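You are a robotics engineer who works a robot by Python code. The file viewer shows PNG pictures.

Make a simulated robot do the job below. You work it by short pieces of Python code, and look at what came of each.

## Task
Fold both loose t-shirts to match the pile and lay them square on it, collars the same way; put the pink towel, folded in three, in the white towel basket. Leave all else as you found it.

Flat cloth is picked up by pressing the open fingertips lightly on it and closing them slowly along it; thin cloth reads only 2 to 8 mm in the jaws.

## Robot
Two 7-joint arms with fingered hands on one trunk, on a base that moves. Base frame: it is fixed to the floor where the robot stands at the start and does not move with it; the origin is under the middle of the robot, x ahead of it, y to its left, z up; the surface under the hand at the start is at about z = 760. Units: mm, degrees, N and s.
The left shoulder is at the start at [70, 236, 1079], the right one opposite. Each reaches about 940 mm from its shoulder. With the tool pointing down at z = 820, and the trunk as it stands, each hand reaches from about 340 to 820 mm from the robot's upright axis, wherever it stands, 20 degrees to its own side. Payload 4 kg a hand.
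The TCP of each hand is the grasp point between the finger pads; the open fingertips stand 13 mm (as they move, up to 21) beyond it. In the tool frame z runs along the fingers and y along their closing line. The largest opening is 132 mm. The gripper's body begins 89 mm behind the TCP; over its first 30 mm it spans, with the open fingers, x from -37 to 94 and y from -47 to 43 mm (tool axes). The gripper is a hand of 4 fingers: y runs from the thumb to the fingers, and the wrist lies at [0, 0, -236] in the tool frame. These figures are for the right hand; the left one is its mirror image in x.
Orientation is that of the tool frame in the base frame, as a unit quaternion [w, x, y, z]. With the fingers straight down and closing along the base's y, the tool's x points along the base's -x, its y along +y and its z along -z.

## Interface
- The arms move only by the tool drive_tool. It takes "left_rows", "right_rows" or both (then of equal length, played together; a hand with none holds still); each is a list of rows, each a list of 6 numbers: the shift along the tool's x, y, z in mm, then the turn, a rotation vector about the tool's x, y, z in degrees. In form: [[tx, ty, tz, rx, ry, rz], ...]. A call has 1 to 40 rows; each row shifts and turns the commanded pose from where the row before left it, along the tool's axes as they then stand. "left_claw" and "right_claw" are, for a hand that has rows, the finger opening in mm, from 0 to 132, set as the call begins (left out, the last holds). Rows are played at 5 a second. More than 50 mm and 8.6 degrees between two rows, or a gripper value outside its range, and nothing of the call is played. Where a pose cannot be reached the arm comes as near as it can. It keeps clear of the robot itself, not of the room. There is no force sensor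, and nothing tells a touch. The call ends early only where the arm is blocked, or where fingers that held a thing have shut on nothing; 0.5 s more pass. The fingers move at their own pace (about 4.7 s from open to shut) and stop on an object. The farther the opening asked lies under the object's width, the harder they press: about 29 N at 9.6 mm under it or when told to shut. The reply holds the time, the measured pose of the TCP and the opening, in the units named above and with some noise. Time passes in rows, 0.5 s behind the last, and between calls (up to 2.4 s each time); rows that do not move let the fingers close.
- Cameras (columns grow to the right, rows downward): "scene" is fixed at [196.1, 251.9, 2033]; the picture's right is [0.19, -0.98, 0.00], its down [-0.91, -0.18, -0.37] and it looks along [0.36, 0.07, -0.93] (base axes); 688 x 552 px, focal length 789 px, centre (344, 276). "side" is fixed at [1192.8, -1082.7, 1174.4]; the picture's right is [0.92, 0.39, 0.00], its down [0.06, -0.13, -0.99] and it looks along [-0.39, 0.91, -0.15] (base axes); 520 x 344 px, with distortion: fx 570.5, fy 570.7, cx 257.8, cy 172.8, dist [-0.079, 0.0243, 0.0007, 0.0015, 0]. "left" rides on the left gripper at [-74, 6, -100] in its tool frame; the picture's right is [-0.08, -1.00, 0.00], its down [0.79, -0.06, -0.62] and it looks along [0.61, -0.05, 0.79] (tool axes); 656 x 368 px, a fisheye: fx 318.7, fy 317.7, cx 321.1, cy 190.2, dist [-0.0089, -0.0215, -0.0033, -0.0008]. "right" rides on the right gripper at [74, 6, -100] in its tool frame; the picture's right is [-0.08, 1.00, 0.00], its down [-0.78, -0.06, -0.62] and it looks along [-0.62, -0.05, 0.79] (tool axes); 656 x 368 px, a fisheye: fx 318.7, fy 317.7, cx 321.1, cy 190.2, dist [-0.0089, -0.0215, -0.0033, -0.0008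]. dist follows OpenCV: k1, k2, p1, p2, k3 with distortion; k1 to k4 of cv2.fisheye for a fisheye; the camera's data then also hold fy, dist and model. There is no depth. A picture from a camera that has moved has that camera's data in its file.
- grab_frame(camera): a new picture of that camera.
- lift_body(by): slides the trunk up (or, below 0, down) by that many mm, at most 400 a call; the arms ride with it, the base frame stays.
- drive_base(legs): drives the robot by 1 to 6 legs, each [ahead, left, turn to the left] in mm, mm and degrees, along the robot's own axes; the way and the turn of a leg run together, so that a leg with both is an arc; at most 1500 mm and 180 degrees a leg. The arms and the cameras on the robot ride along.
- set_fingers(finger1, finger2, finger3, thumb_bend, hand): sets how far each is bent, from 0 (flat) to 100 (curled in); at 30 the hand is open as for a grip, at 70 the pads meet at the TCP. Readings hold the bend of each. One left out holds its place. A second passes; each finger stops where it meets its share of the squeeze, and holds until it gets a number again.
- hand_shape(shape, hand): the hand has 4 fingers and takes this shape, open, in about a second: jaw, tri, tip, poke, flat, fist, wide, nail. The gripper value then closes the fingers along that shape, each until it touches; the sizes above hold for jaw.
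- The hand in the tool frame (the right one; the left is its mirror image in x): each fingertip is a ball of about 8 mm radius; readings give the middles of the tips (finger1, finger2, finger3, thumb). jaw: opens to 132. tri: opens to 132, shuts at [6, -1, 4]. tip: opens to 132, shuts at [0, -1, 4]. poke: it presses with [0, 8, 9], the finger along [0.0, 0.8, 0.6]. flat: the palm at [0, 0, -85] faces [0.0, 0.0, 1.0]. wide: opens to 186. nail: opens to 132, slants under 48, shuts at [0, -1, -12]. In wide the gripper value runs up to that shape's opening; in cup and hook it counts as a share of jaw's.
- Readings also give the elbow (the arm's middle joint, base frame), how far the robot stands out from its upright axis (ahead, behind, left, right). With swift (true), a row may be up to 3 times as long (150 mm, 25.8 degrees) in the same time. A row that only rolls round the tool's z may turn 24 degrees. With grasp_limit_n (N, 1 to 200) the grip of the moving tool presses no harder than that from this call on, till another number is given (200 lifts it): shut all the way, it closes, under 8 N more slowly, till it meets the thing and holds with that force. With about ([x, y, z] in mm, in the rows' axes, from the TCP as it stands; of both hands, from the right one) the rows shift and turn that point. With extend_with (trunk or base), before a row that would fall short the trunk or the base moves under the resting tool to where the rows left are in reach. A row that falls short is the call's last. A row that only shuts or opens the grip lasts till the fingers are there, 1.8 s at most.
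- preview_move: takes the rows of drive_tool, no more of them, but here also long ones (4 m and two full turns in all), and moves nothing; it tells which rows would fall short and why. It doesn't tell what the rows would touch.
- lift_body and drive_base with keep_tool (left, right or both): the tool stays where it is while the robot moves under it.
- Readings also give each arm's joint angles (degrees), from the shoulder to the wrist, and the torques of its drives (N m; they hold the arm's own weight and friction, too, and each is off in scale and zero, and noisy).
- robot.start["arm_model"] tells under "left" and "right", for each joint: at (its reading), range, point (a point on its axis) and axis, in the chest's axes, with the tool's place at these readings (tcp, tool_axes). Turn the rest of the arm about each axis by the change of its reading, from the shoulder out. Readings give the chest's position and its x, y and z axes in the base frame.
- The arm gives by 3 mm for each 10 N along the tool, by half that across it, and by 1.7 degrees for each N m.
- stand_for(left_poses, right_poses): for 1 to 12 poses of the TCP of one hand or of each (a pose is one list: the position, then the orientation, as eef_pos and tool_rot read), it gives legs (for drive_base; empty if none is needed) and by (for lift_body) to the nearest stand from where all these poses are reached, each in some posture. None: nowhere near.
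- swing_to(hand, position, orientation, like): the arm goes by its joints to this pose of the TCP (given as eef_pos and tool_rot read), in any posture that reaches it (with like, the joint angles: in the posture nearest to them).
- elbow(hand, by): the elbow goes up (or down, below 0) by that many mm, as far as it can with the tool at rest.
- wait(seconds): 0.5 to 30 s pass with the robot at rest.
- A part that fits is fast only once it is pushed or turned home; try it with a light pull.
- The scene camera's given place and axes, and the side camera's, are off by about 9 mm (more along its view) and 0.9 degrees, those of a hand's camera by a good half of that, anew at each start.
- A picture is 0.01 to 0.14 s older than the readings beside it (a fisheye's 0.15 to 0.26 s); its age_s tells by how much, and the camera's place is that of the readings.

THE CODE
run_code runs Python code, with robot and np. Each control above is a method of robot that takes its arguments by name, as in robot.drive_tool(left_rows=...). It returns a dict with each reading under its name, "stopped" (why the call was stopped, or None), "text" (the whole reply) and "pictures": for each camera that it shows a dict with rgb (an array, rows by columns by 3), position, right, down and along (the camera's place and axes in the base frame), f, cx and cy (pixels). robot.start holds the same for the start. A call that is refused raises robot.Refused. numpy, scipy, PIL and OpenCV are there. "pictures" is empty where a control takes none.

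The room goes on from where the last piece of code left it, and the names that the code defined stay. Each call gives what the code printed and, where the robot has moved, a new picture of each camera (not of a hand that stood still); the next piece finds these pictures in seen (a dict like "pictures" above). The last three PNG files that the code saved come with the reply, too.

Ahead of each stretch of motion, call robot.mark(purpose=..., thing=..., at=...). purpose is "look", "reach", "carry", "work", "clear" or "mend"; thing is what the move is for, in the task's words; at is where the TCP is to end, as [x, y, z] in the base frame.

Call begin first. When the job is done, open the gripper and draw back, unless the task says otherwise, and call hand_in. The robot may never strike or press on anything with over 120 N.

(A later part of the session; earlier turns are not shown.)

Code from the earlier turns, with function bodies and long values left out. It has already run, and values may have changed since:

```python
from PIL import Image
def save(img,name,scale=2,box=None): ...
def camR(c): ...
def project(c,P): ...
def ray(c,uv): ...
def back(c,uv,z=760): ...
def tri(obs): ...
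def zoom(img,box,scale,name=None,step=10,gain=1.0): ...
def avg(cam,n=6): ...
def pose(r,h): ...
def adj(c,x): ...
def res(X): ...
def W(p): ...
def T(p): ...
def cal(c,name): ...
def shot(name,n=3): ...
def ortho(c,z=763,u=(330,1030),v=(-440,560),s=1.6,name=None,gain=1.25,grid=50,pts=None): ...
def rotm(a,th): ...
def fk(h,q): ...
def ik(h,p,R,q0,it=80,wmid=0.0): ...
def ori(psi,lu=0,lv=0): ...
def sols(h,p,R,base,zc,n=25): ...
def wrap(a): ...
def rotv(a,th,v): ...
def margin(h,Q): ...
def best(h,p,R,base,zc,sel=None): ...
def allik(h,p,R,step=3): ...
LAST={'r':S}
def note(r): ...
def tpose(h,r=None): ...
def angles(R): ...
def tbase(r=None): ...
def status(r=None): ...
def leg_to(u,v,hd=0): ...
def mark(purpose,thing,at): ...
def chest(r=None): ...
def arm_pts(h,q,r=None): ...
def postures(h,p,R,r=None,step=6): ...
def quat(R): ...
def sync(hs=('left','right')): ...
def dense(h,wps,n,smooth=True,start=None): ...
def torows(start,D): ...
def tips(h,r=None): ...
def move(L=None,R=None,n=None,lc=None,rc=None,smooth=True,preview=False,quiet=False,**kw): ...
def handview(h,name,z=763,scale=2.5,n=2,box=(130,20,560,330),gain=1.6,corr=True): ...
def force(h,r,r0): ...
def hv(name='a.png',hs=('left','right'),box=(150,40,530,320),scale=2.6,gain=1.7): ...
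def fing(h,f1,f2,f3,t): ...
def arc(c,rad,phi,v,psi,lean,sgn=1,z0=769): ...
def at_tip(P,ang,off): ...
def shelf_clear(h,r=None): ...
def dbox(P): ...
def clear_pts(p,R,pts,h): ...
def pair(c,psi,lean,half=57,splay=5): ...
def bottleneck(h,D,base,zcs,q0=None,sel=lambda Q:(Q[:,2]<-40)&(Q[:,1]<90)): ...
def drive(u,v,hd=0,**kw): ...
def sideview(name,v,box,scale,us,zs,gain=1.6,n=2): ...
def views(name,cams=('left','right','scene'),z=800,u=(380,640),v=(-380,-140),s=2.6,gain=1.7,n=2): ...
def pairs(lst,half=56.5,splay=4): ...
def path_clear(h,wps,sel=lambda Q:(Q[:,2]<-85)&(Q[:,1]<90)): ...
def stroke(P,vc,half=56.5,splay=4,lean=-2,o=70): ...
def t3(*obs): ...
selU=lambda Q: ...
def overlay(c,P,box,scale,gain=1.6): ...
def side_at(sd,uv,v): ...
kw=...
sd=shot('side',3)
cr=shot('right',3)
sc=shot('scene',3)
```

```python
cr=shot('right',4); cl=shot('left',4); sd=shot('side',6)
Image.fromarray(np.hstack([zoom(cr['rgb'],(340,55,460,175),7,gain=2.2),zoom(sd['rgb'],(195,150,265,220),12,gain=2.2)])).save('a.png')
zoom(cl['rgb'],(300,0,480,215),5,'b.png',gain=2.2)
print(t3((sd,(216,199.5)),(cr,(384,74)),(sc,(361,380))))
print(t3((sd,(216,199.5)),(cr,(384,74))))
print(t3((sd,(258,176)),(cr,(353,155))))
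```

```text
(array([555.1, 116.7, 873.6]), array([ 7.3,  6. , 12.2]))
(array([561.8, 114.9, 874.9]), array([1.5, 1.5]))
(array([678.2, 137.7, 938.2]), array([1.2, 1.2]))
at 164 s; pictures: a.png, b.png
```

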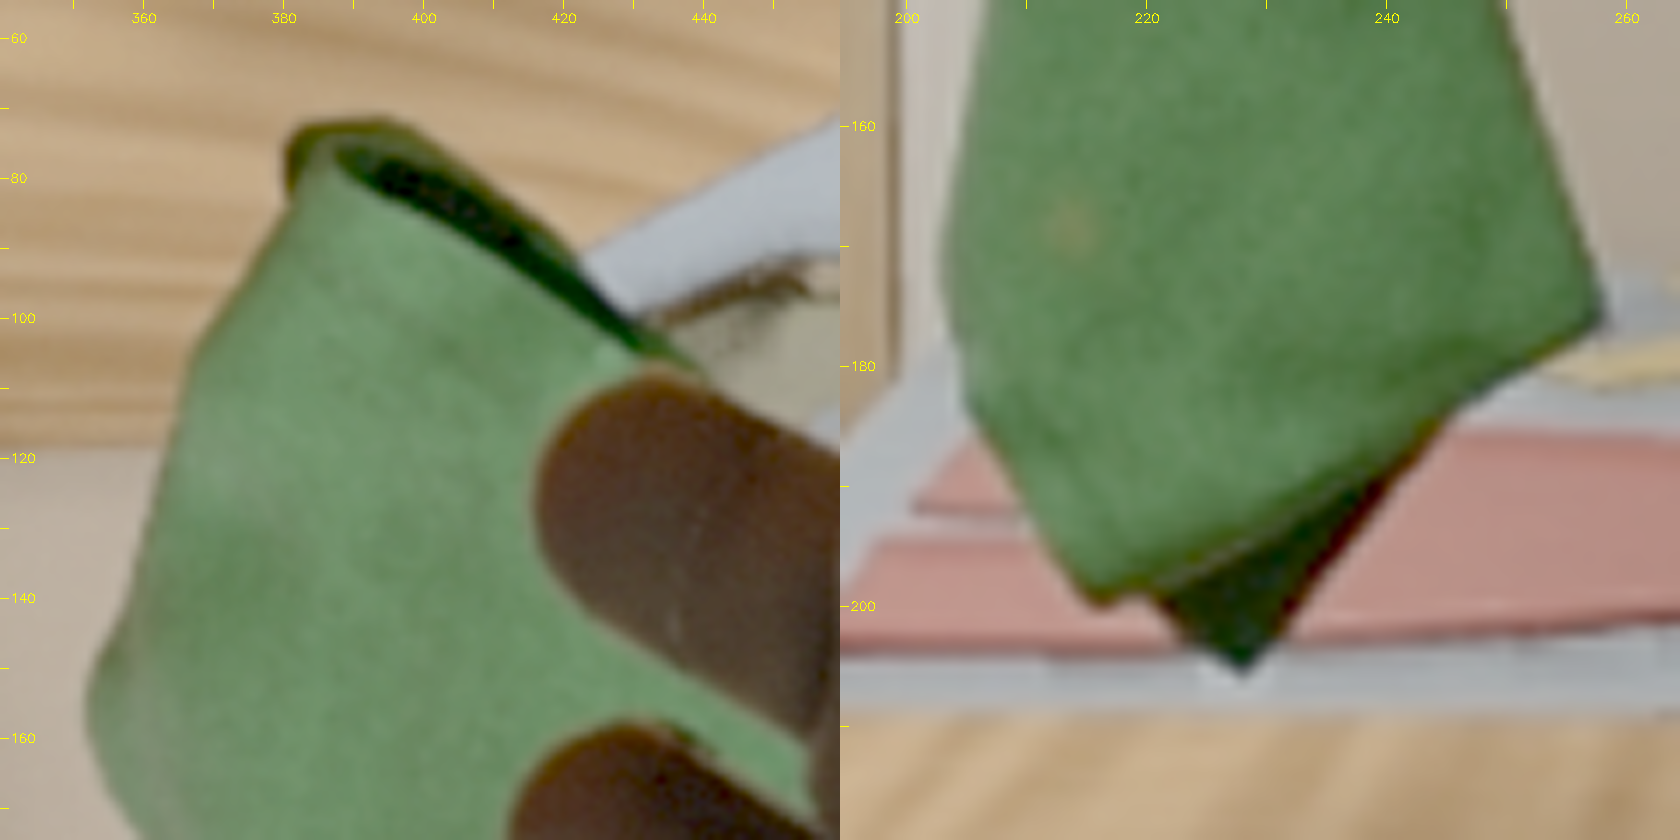

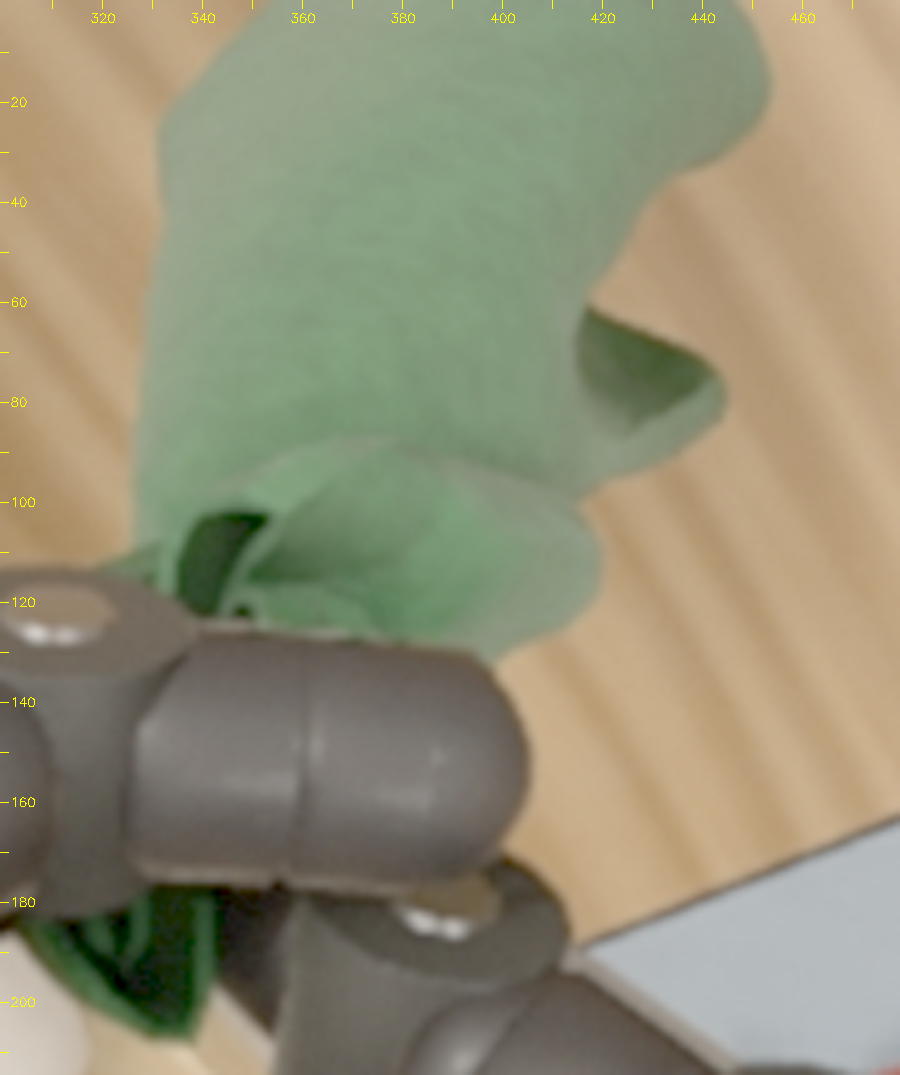

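```python
sc=shot('scene',4)
for a,b in [((445,79),(285,331)),((445,79),(283,328)),((417,61),(297,327)),((453,15),(306,372)),((430,38),(303,345))]:
    print(a,b,t3((cl,a),(sc,b)))
for z in (900,950,1000,1050,1100): print(z,T(back(cl,(445,79),z)),project(sc,back(cl,(445,79),z)),T(back(cl,(417,61),z)),project(sc,back(cl,(417,61),z)))
```

```text
(445, 79) (285, 331) (array([ 558.7,  209.3, 1121.1]), array([0.1, 0.1]))
(445, 79) (283, 328) (array([ 560.7,  210.3, 1121.2]), array([2.3, 2.3]))
(417, 61) (297, 327) (array([ 578.1,  196.4, 1075.6]), array([2.3, 2.3]))
(453, 15) (306, 372) (array([ 533.4,  192.4, 1003.6]), array([3.1, 3.1]))
(430, 38) (303, 345) (array([ 563.5,  192.8, 1035.7]), array([0.4, 0.4]))
900 [601.1 286.3 900. ] [241.7 356.6] [622.1 241.1 900. ] [270.3 337.9]
950 [591.5 268.9 950. ] [250.  351.8] [610.2 228.7 950. ] [276.5 334.4]
1000 [ 581.8  251.4 1000. ] [259.1 346.5] [ 598.3  216.2 1000. ] [283.4 330.5]
1050 [ 572.2  234.  1050. ] [269.  340.6] [ 586.4  203.7 1050. ] [290.9 326.3]
1100 [ 562.6  216.6 1100. ] [280.  334.2] [ 574.5  191.2 1100. ] [299.3 321.6]
at 164 s; pictures: none, as the robot has not moved
```

```python
status()
```

```text
t 164.1 base [13.4 28.7  0.1] chest z 1321.2
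left [ 591.   169.8 1269.9] [-45.3 -17.8   8. ] open 17.5 q [ 136.8   32.8 -112.4  100.9  -71.6   25.3  114.6] elbow [ 300.5  430.5 1536.8]
right [455.3 -71.2 990.1] [120.1 -34.8 -35.2] open 69.7 q [  85.5   67.1 -120.6  140.    -9.5  -33.9    6.4] elbow [ 240.1 -514.5 1293. ]
at 164 s; pictures: none, as the robot has not moved
```

```python
sc=shot('scene',3); sd=shot('side',3); lc_=shot('left',2); rc_=shot('right',2)
a=zoom(sc['rgb'],(0,0,688,552),2,'a.png',step=25,gain=1.4)
b=zoom(sd['rgb'],(140,20,420,344),4,'b.png',step=10,gain=1.6)
Image.fromarray(np.vstack([zoom(lc_['rgb'],(0,0,656,368),2,None,step=25,gain=1.6),zoom(rc_['rgb'],(0,0,656,368),2,None,step=25,gain=1.6)])).save('c.png')
```

```text
at 164 s; pictures: a.png, b.png, c.png
```

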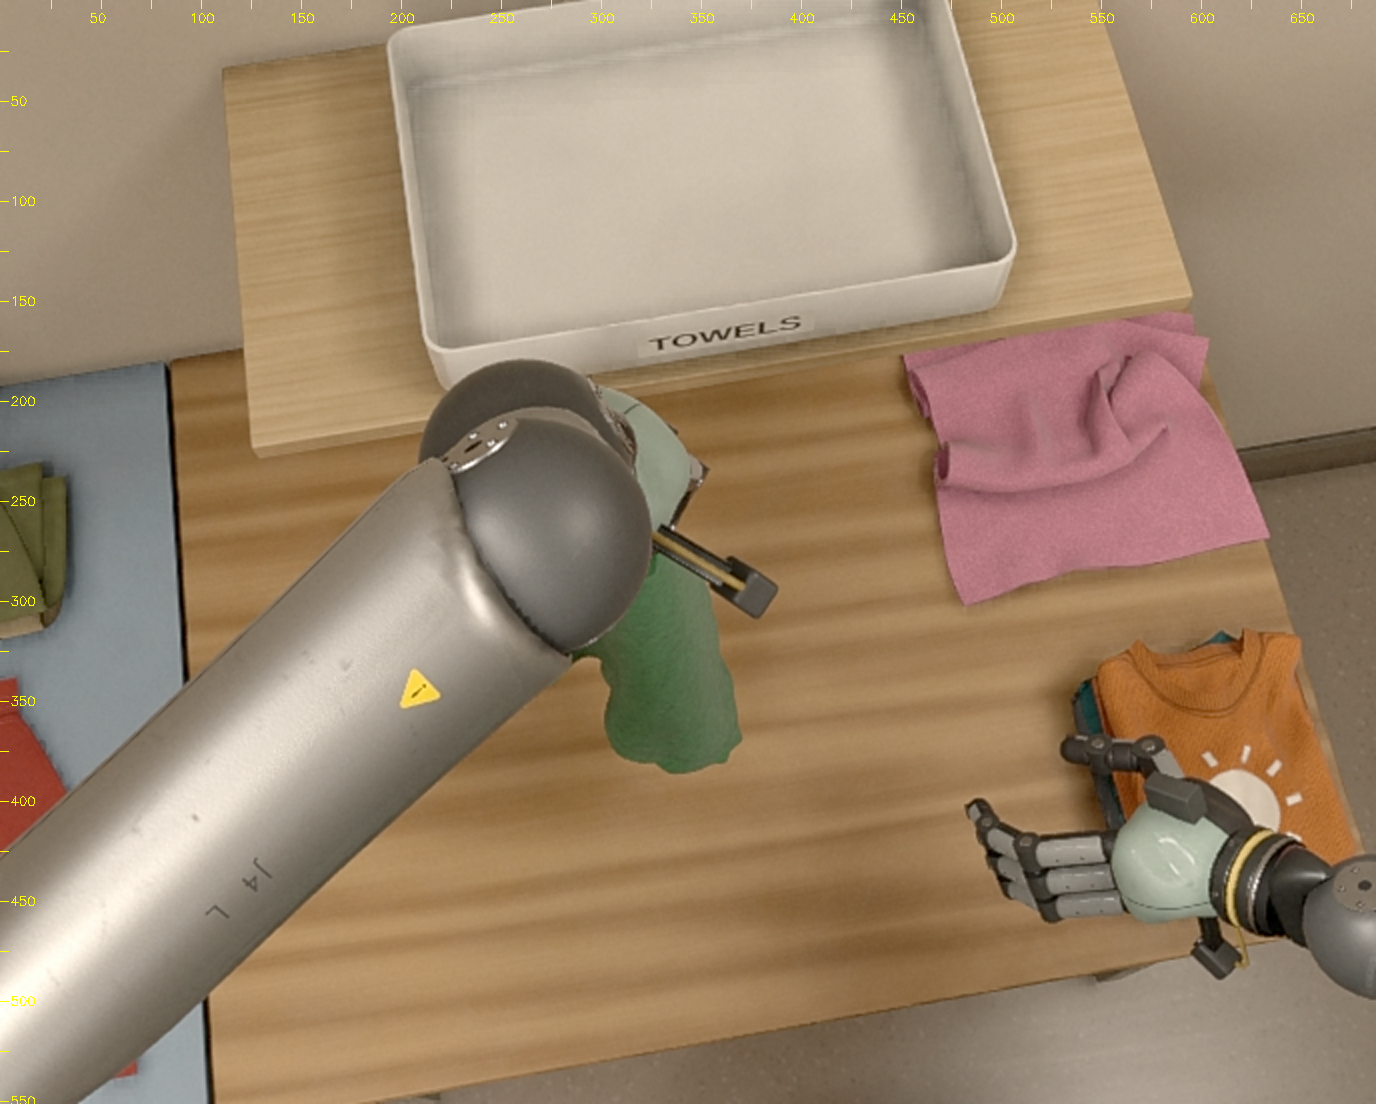

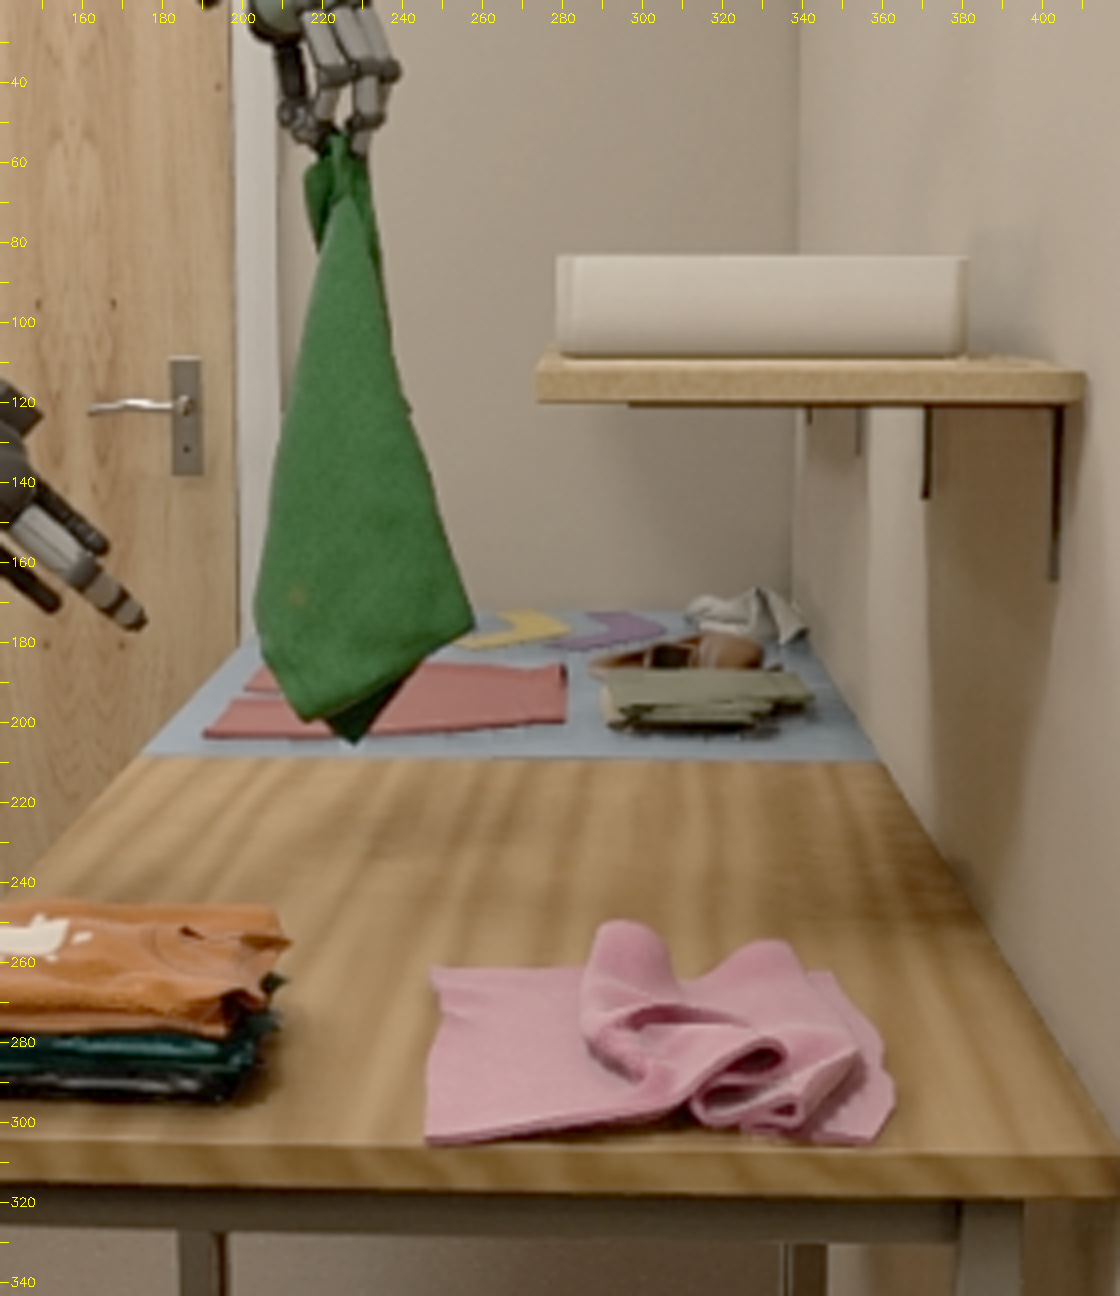

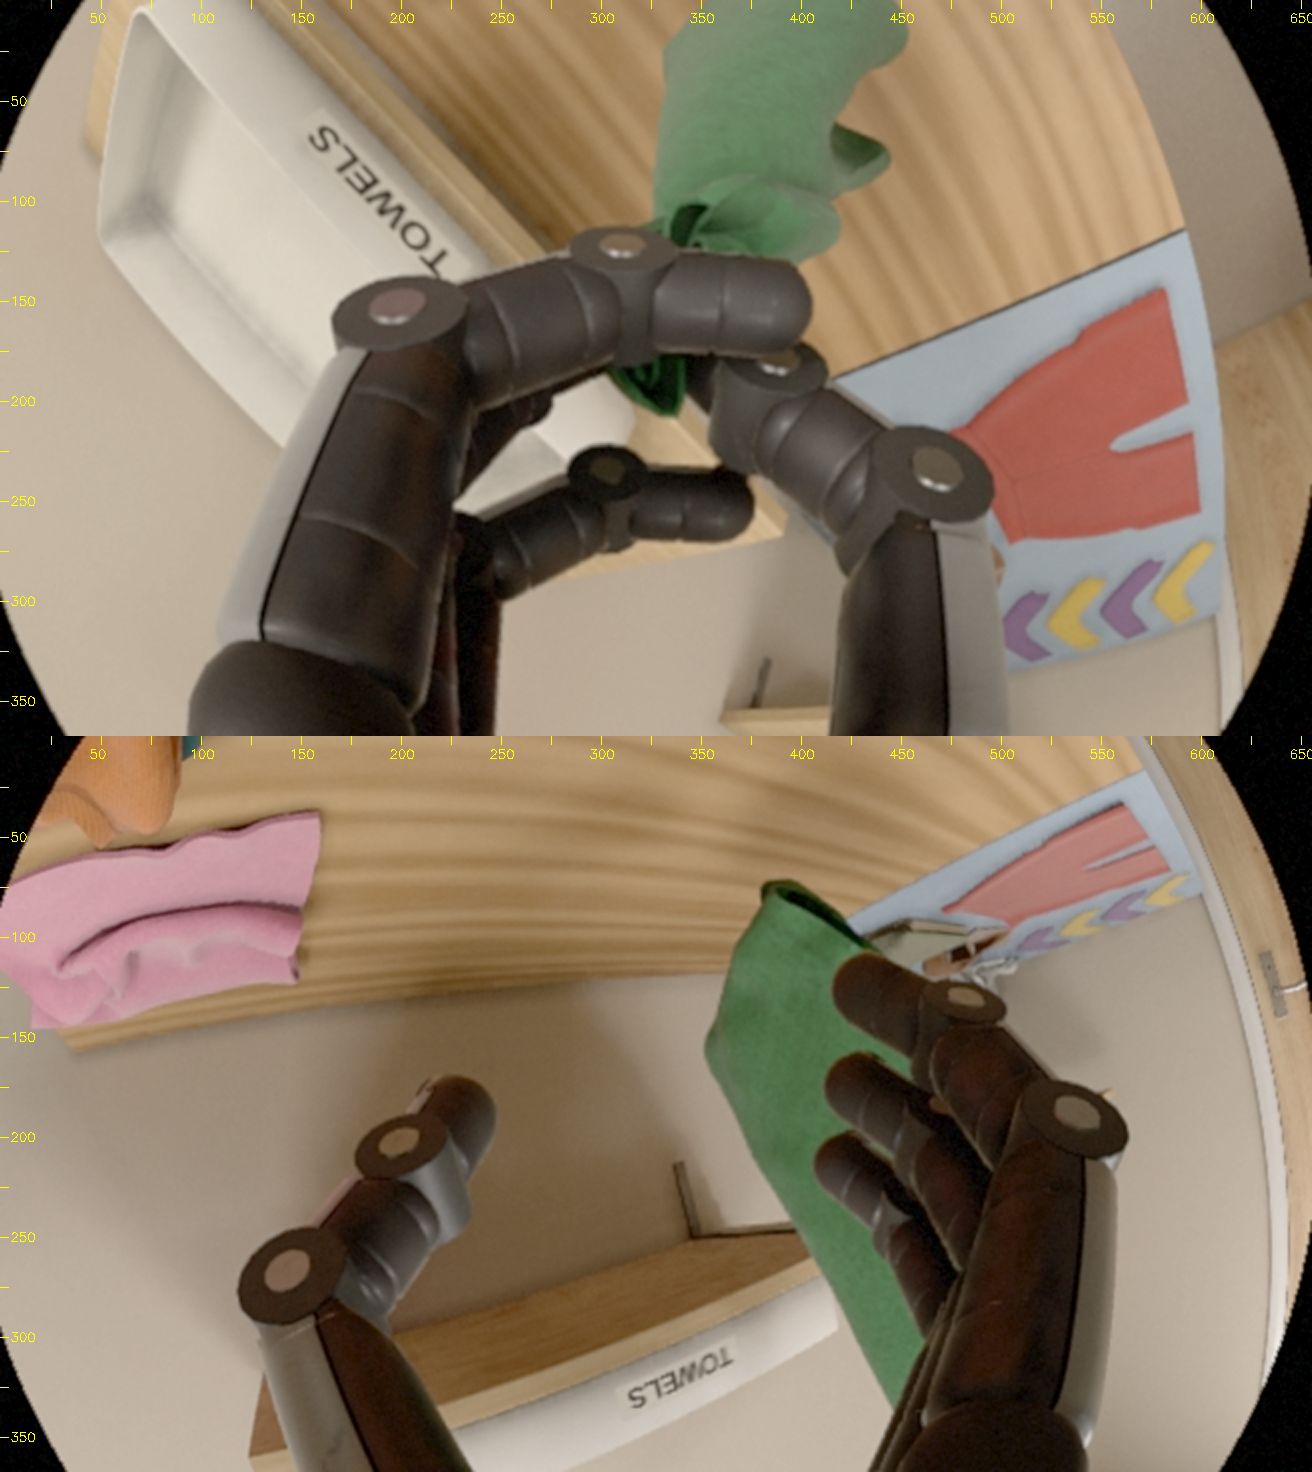

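```python
sc=shot('scene',4); sd=shot('side',4); lc_=shot('left',3); rc_=shot('right',3)
A=zoom(sc['rgb'],(280,310,390,400),8,None,step=5,gain=1.6)
B=zoom(sd['rgb'],(185,140,275,230),8,None,step=5,gain=1.8)
Image.fromarray(np.hstack([A,B])).save('a.png')
A=zoom(rc_['rgb'],(335,55,475,175),7,None,step=5,gain=1.8)
B=zoom(lc_['rgb'],(320,0,460,120),7,None,step=5,gain=1.8)
Image.fromarray(np.hstack([A,B])).save('b.png')
print(LAST['r']['text'])
for h in ['left','right']:
    print(h,[ (j['range']) for j in robot.start['arm_model'][h]['joints']] if 'joints' in robot.start['arm_model'][h] else robot.start['arm_model'][h].keys())
```

```text
t: 164.1
left_eef_pos: [497.9, 360.8, 1269.9]
left_tool_rot: [0.101, 0.833, 0.527, 0.136]
left_opening: 17.5
left_shape: fingers
left_bend: [86.0, 69.0, 86.0, 70.0]
left_fingertips: [[-22.9, -14.9, -19.0], [0.1, 9.4, 5.7], [23.2, -14.8, -18.7], [0.2, -11.6, 4.3]]
left_joint angles: [136.8, 32.8, -112.4, 100.9, -71.6, 25.3, 114.6]
left_joint torques: [16.03, -1.49, 8.97, -5.77, 0.43, -0.38, -0.02]
left_elbow: [136.0, 507.1, 1536.8]
right_eef_pos: [452.4, 88.0, 990.1]
right_tool_rot: [0.32, -0.384, 0.823, 0.27]
right_opening: 69.7
right_shape: jaw
right_bend: [49.0, 49.0, 49.0, 49.0]
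right_fingertips: [[23.0, 42.6, 6.6], [0.0, 42.8, 5.2], [-23.2, 43.1, 5.9], [-0.2, -43.8, 3.1]]
right_joint angles: [85.5, 67.1, -120.6, 140.0, -9.5, -33.9, 6.4]
right_joint torques: [12.72, -0.56, 7.75, 4.77, 1.58, 0.3, 0.25]
right_elbow: [400.9, -402.0, 1293.0]
trunk travel left (down, up): [-801.0, 139.0]
robot x, y, heading: [2.8, 31.5, 20.0]
stands out: [620.0, 290.0, 480.0, 620.0]
chest position: [4.5, 33.1, 1321.2]
chest axes: [[0.9397, 0.3421, -0.0031], [-0.3421, 0.9397, 0.0005], [0.003, 0.0006, 1.0]]
left dict_keys(['at', 'range', 'point', 'axis', 'slides', 'tcp', 'tool_axes'])
right dict_keys(['at', 'range', 'point', 'axis', 'slides', 'tcp', 'tool_axes'])
at 164 s; pictures: a.png, b.png
```

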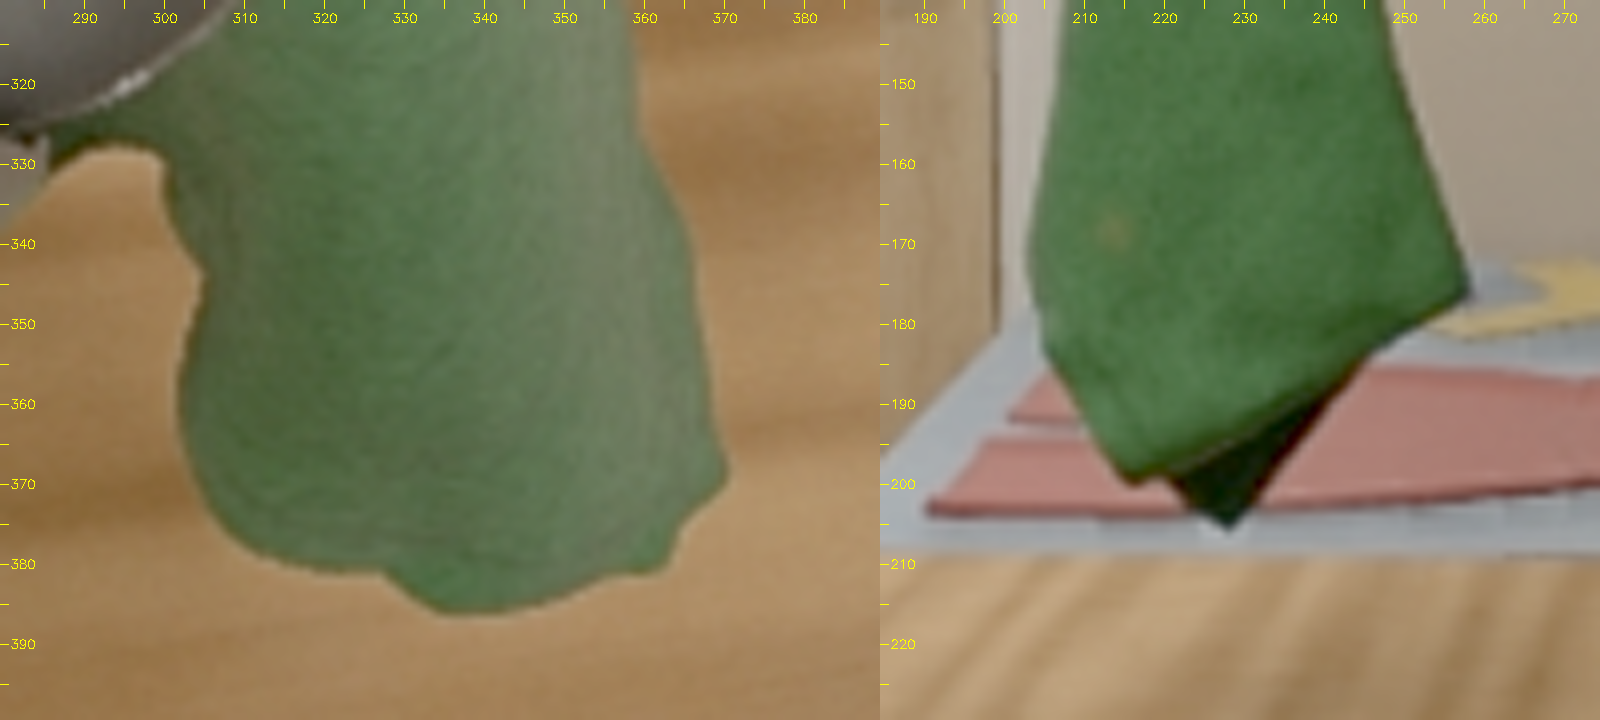

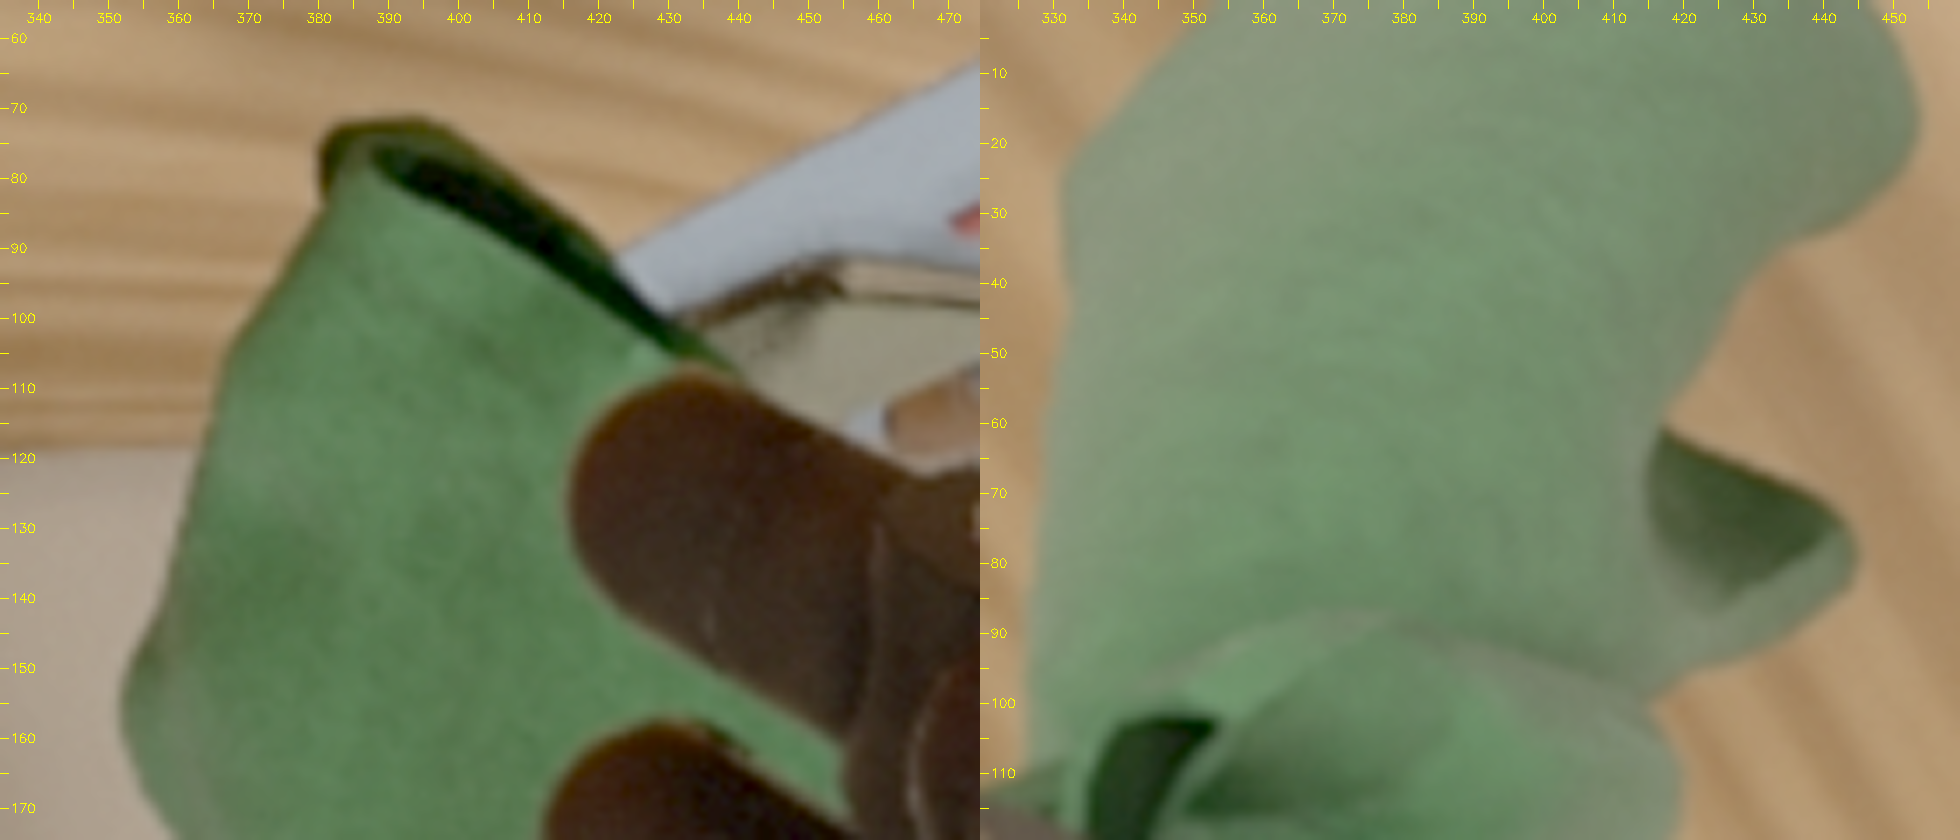

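```python
def curve_match(c1,uv,c2,poly,vr=np.arange(60,260,1.0)):
    poly=np.array(poly,float); pts=np.vstack([np.linspace(poly[i],poly[i+1],30) for i in range(len(poly)-1)])
    P=np.array([side_at(c1,uv,v) for v in vr]); q=project(c2,W(P))
    d=np.linalg.norm(q[:,None]-pts[None],axis=2).min(1); k=d.argmin(); return P[k],round(d[k],1)
outer=[(386,76),(390,81),(400,86.5),(415,95),(430,104.5)]
inner=[(386,73),(395,72),(410,82),(425,94),(440,107)]
for uv in [(216,200),(213,197),(210,191),(207,186),(205,182),(203.5,176)]:
    for nm,pl in (('outer',outer),('inner',inner)):
        P,d=curve_match(sd,uv,rc_,pl); print(uv,nm,np.round(P),d,np.round(project(sc,W(P))))
seam=[(386,73),(381,84),(374,94),(367,105),(363,122),(358,140),(352,155)]
for uv in [(220,199.5),(230,194),(240,188),(250,181.5),(258,176)]:
    P,d=curve_match(sd,uv,rc_,seam); print(uv,np.round(P),d,np.round(project(sc,W(P))))
print(t3((sd,(228,205.5)),(rc_,(382,74))))
print(robot.start['arm_model']['right']['range'])
```

```text
(216, 200) outer [562. 118. 874.] 0.9 [360. 367.]
(216, 200) inner [560. 135. 871.] 0.3 [349. 371.]
(213, 197) outer [555. 111. 884.] 0.2 [365. 370.]
(213, 197) inner [552. 132. 880.] 0.2 [351. 375.]
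(210, 191) outer [545. 120. 899.] 0.2 [360. 374.]
(210, 191) inner [543. 138. 896.] 0.3 [348. 379.]
(207, 186) outer [536. 126. 912.] 0.2 [357. 379.]
(207, 186) inner [534. 140. 910.] 0.3 [348. 382.]
(205, 182) outer [530. 132. 923.] 0.2 [354. 382.]
(205, 182) inner [528. 142. 921.] 0.3 [347. 385.]
(203.5, 176) outer [527. 128. 940.] 14.6 [357. 381.]
(203.5, 176) inner [524. 143. 938.] 9.1 [347. 385.]
(220, 199.5) [573. 123. 875.] 0.1 [355. 361.]
(230, 194) [601. 118. 892.] 0.1 [355. 339.]
(240, 188) [629. 126. 907.] 0.1 [346. 319.]
(250, 181.5) [656. 132. 925.] 0.1 [339. 299.]
(258, 176) [678. 137. 940.] 2.1 [333. 282.]
(array([592.4, 148.8, 853.9]), array([1.2, 1.2]))
[[-66.0, 170.0], [-23.0, 147.0], [-147.0, 147.0], [2.0, 144.0], [-84.0, 84.0], [-115.0, 115.0], [-172.0, 172.0]]
at 164 s; pictures: none, as the robot has not moved
```

```python
def hor(hd,t,roll=0): return (hd+90+roll,-t*np.cos(np.radians(hd)),-t*np.sin(np.radians(hd)))
b=tbase(); zc=1321
for P in [(560,124,893),(560,124,990),(600,40,893),(600,40,990),(600,-20,990)]:
    for hd in (-10,0,15,30):
        print(P,hd,[ (t,best('right',P,ori(*hor(hd,t)),b,zc,selU)) for t in (90,70)])
```

```text
(560, 124, 893) -10 [(90, (7, [60, -16, -131, 67, -22, -107, 63], [354, -89, 1140])), (70, (16, [62, -4, -119, 83, -1, -99, 33], [377, -151, 1147]))]
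(560, 124, 893) 0 [(90, (8, [65, -15, -136, 74, -31, -104, 75], [371, -97, 1162])), (70, (21, [68, -2, -124, 90, -8, -92, 42], [395, -167, 1176]))]
(560, 124, 893) 15 [(90, (28, [11, 5, -73, 78, 56, -3, -72], [159, -207, 982])), (70, (31, [16, 8, -74, 93, 53, -34, -78], [185, -227, 989]))]
(560, 124, 893) 30 [(90, (40, [17, 17, -77, 85, 43, -2, -63], [190, -276, 998])), (70, (46, [32, 23, -89, 98, 37, -36, -54], [260, -311, 1041]))]
(560, 124, 990) -10 [(90, (1, [73, -11, -129, 87, 0, -114, 39], [396, -116, 1205])), (70, (9, [66, 1, -108, 97, -2, -106, 24], [394, -179, 1172]))]
(560, 124, 990) 0 [(90, (6, [80, -10, -136, 94, 0, -109, 45], [409, -123, 1238])), (70, (17, [72, 4, -114, 103, 0, -98, 24], [408, -204, 1201]))]
(560, 124, 990) 15 [(90, (30, [10, 7, -68, 98, 53, -12, -87], [150, -219, 980])), (70, (27, [84, 4, -120, 108, -40, -84, 66], [426, -203, 1272]))]
(560, 124, 990) 30 [(90, (41, [17, 20, -72, 103, 39, -14, -72], [191, -298, 1004])), (70, (32, [64, 24, -114, 112, 42, -57, -33], [372, -318, 1166]))]
(600, 40, 893) -10 [(90, (10, [67, -6, -137, 77, -15, -105, 63], [388, -148, 1167])), (70, (21, [68, 7, -122, 91, 0, -94, 36], [397, -220, 1175]))]
(600, 40, 893) 0 [(90, (15, [15, 5, -73, 73, 69, -9, -69], [180, -203, 987])), (70, (24, [12, 5, -63, 90, 60, -32, -84], [166, -210, 984]))]
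(600, 40, 893) 15 [(90, (38, [10, 15, -64, 84, 46, -2, -69], [155, -267, 986])), (70, (43, [17, 20, -67, 98, 41, -34, -69], [189, -299, 1003]))]
(600, 40, 893) 30 [(90, (48, [18, 26, -70, 87, 36, 2, -57], [190, -332, 1015])), (70, (44, [46, 34, -101, 100, 34, -33, -36], [298, -375, 1107]))]
(600, 40, 990) -10 [(90, (5, [79, -1, -134, 95, 0, -110, 45], [417, -178, 1235])), (70, (15, [71, 13, -111, 104, 1, -100, 24], [404, -257, 1200]))]
(600, 40, 990) 0 [(90, (23, [9, 4, -61, 95, 61, -11, -90], [148, -205, 979])), (70, (24, [79, 16, -120, 109, 2, -91, 27], [413, -275, 1241]))]
(600, 40, 990) 15 [(90, (38, [12, 19, -63, 103, 46, -15, -78], [164, -291, 993])), (70, (33, [35, 26, -82, 111, 51, -53, -66], [269, -333, 1057]))]
(600, 40, 990) 30 [(90, (40, [32, 35, -84, 104, 44, -16, -54], [245, -377, 1066])), (70, (30, [68, 37, -113, 114, 31, -46, -24], [348, -393, 1198]))]
(600, -20, 990) -10 [(90, (10, [11, 6, -64, 94, 74, -14, -90], [164, -216, 983])), (70, (17, [76, 21, -117, 111, 2, -98, 27], [402, -305, 1227]))]
(600, -20, 990) 0 [(90, (20, [12, 16, -65, 101, 64, -16, -84], [164, -274, 990])), (70, (26, [83, 22, -120, 115, -26, -89, 54], [408, -313, 1267]))]
(600, -20, 990) 15 [(90, (37, [11, 28, -61, 107, 45, -15, -72], [157, -346, 1011])), (70, (28, [66, 36, -119, 116, 54, -59, -36], [347, -388, 1188]))]
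(600, -20, 990) 30 [(90, (37, [35, 44, -88, 107, 45, -13, -48], [239, -422, 1098])), (70, (27, [68, 47, -114, 117, 30, -39, -24], [316, -440, 1213]))]
at 164 s; pictures: none, as the robot has not moved
```

```python
angC=hor(17,76,0)
for roll in (-20,20):
    Rm=ori(*hor(17,76,roll)); print(roll,np.round(Rm[:,1],2),np.round(Rm[:,2],2))
angC=hor(17,76,18); Rm=ori(*angC); print(angC,np.round(Rm,2))
PC=np.array([563,122,894.]); P0=PC-60*Rm[:,2]+np.array([0,0,-12])
print(P0)
move(R=[tuple(P0)+angC],n=[8],preview=True)
```

```text
-20 [-0.2  0.9  0.3] [ 0.9  0.3 -0.2]
20 [-0.3  0.9 -0.3] [ 0.9  0.3 -0.2]
(125, np.float64(-72.67916145319069), np.float64(-22.220249558927996)) [[-0.1 -0.3  0.9]
 [-0.4  0.9  0.3]
 [-0.9 -0.3 -0.2]]
[507.3 105.  896.5]
right rows 8 max step 25.6 5.1
every row is in reach
at 164 s; pictures: scene, side
```

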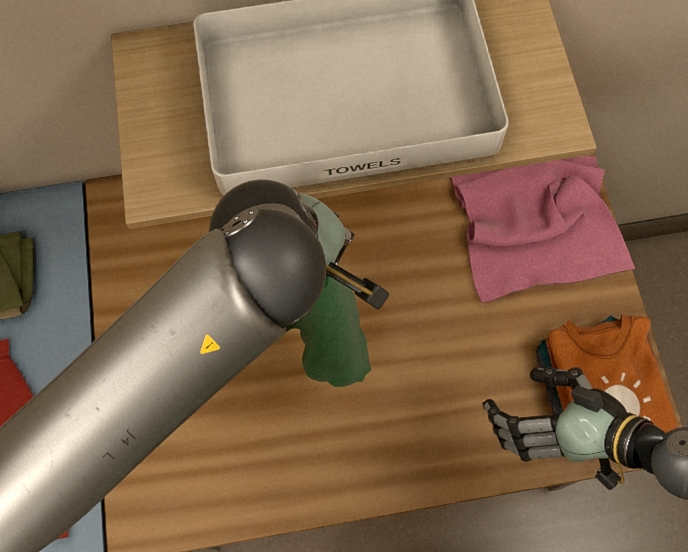

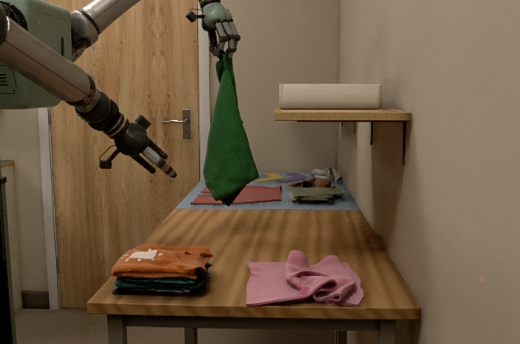

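```python
mark('reach','green t-shirt',PC)
r=move(R=[tuple(P0)+angC],n=[8],rc=60)
sc=shot('scene',2); sd=shot('side',2); rc_=shot('right',3)
A=zoom(sc['rgb'],(270,310,420,460),6,None,step=10,gain=1.6)
B=zoom(sd['rgb'],(130,110,280,260),6,None,step=10,gain=1.8)
Image.fromarray(np.hstack([A,B])).save('a.png')
zoom(rc_['rgb'],(130,20,560,368),3.4,'b.png',gain=1.9);
```

```text
["right joints allow a turn about the tool's z of: [290.0, -90.0]"]
right at [507.2 105.6 896.2] [124.9 -72.5 -22. ] err [-0.1  0.6 -0.3] open 59.5 q [  30.   15. -105.   96.   76.  -38.  -88.] tip z [854.5 875.9 896.7 898.6]
at 167 s; pictures: scene, right, side, a.png, b.png
```

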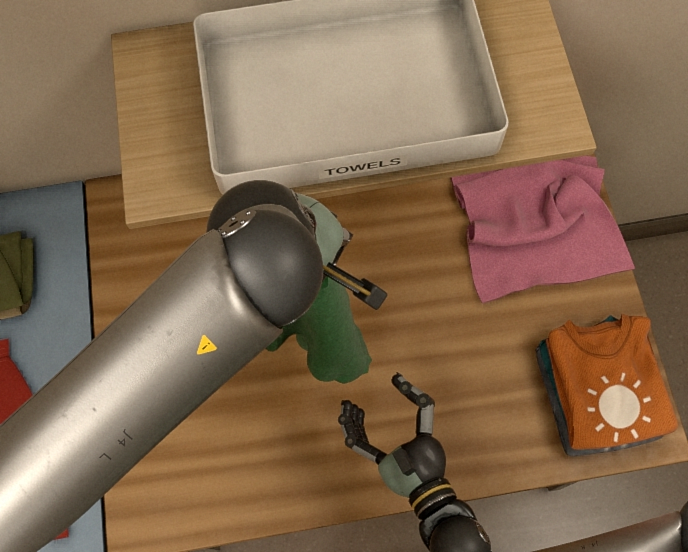

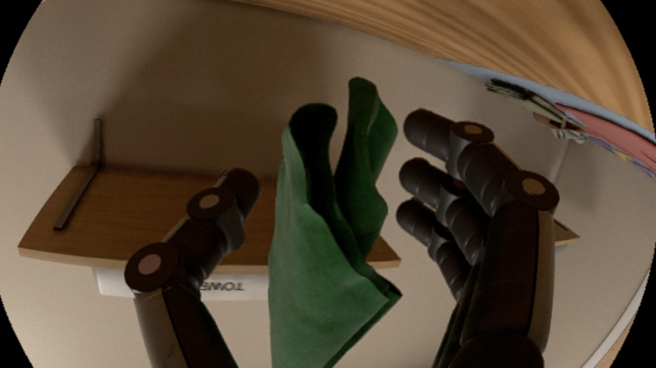

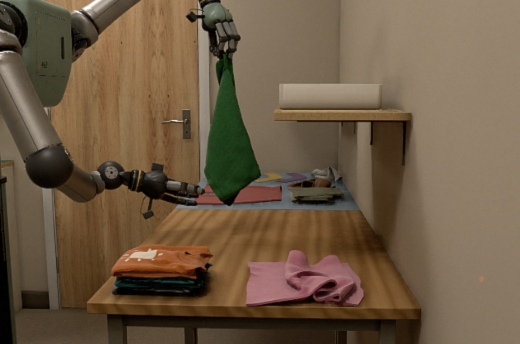

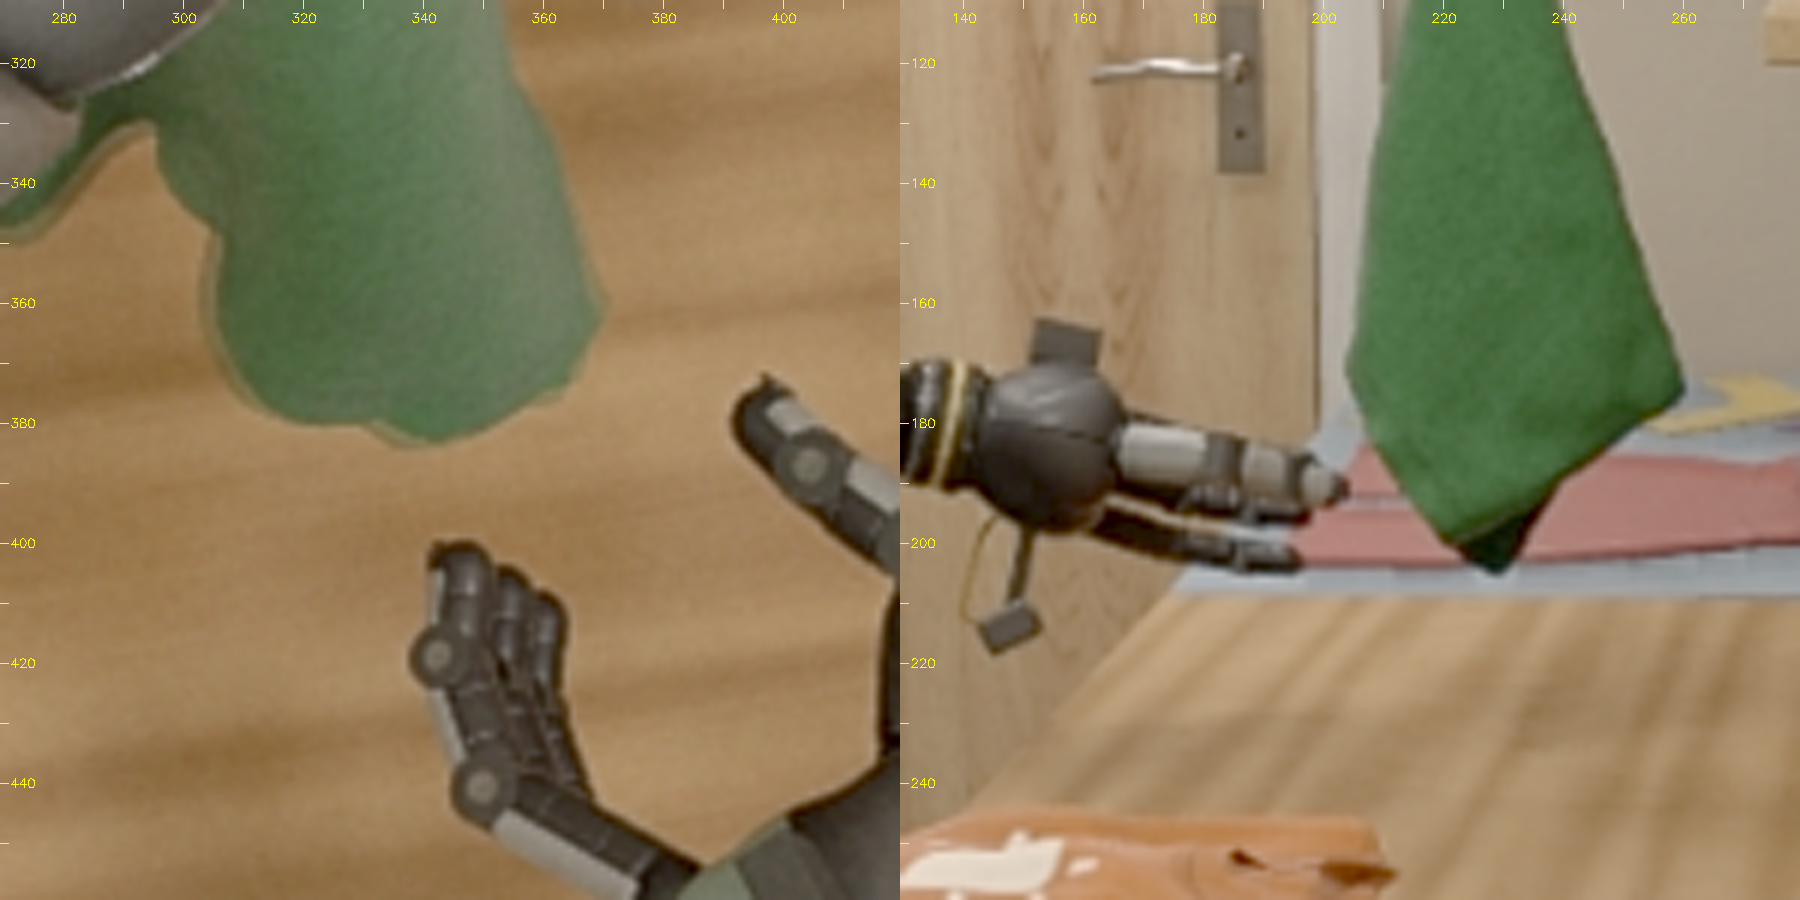

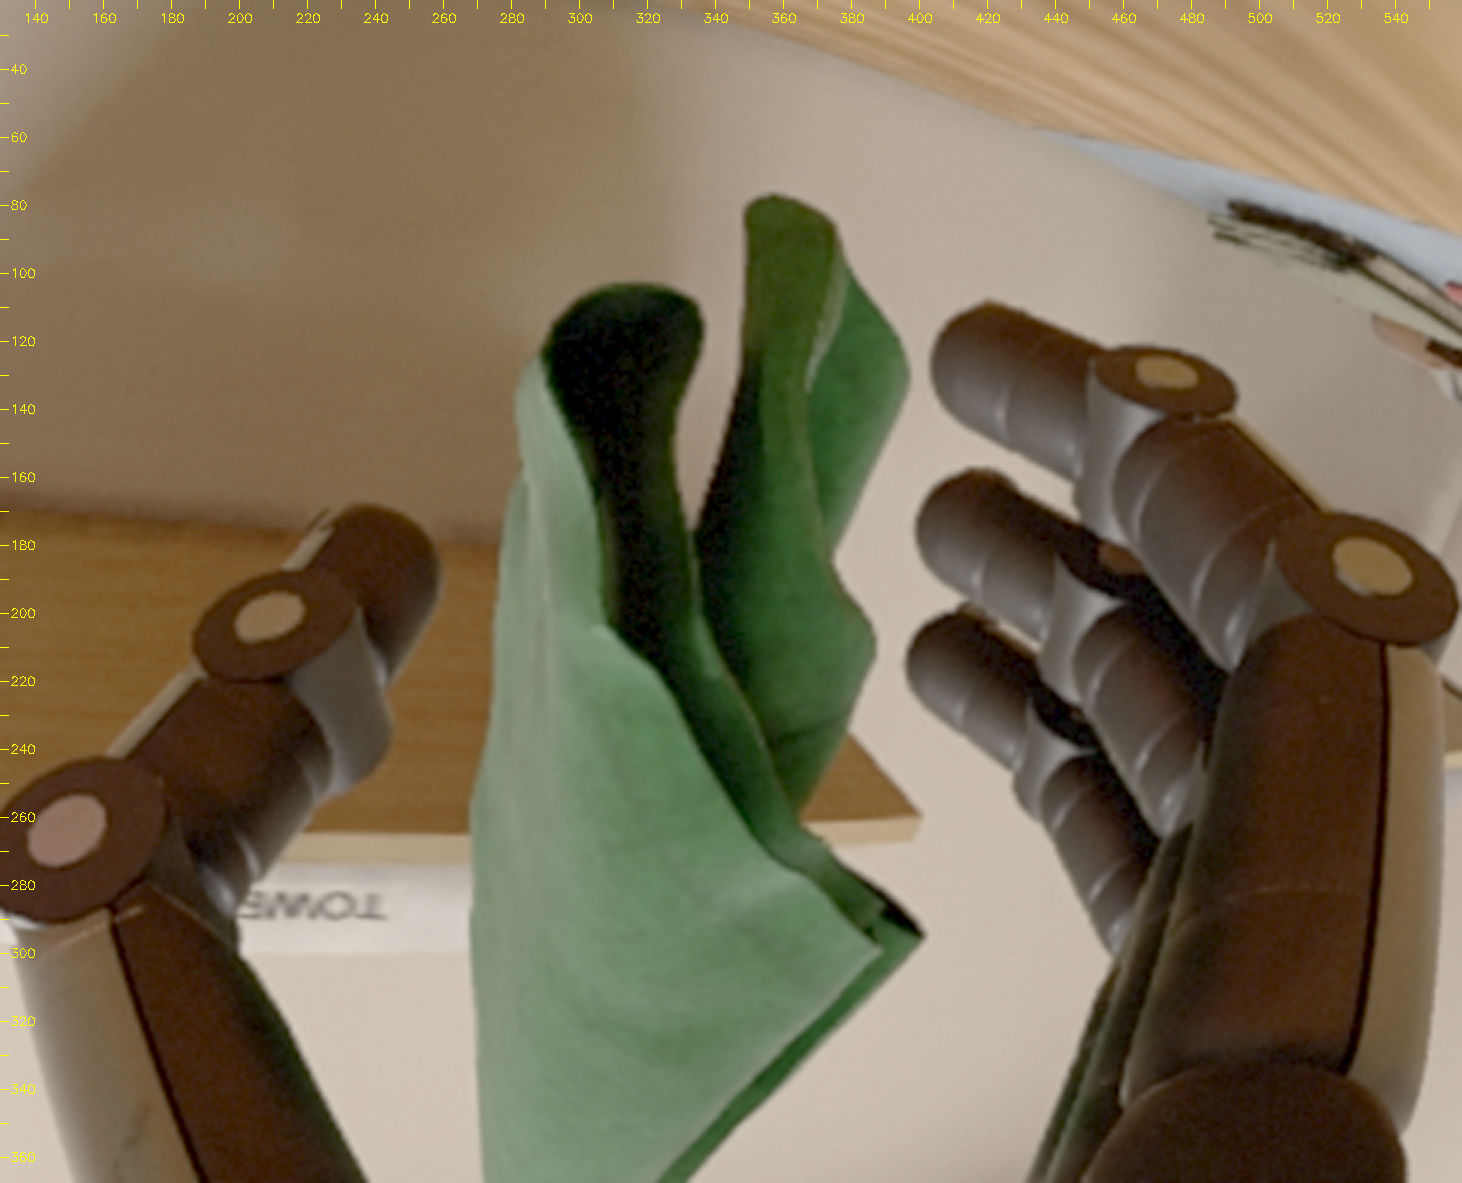

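```python
sc=shot('scene',3); sd=shot('side',3); rc_=shot('right',3)
A=zoom(rc_['rgb'],(260,60,420,320),5,None,step=10,gain=2.3)
B=zoom(sd['rgb'],(185,100,275,230),10,None,step=5,gain=2.0)
Image.fromarray(np.hstack([A,B])).save('a.png')
zoom(sc['rgb'],(250,300,400,420),8,'b.png',step=5,gain=1.6); status()
```

```text
t 166.2 base [13.3 28.8  0.1] chest z 1321.8
left [ 590.9  171.6 1269.7] [-45.1 -17.8   8.1] open 17.5 q [ 136.7   32.8 -112.4  100.9  -71.5   25.3  114.6] elbow [ 300.7  430.3 1538.1]
right [507.2 105.6 896.2] [124.9 -72.5 -22. ] open 59.5 q [  30.5   14.6 -104.7   96.5   76.2  -37.7  -87.5] elbow [ 249.4 -262.6 1022.1]
at 167 s; pictures: a.png, b.png
```

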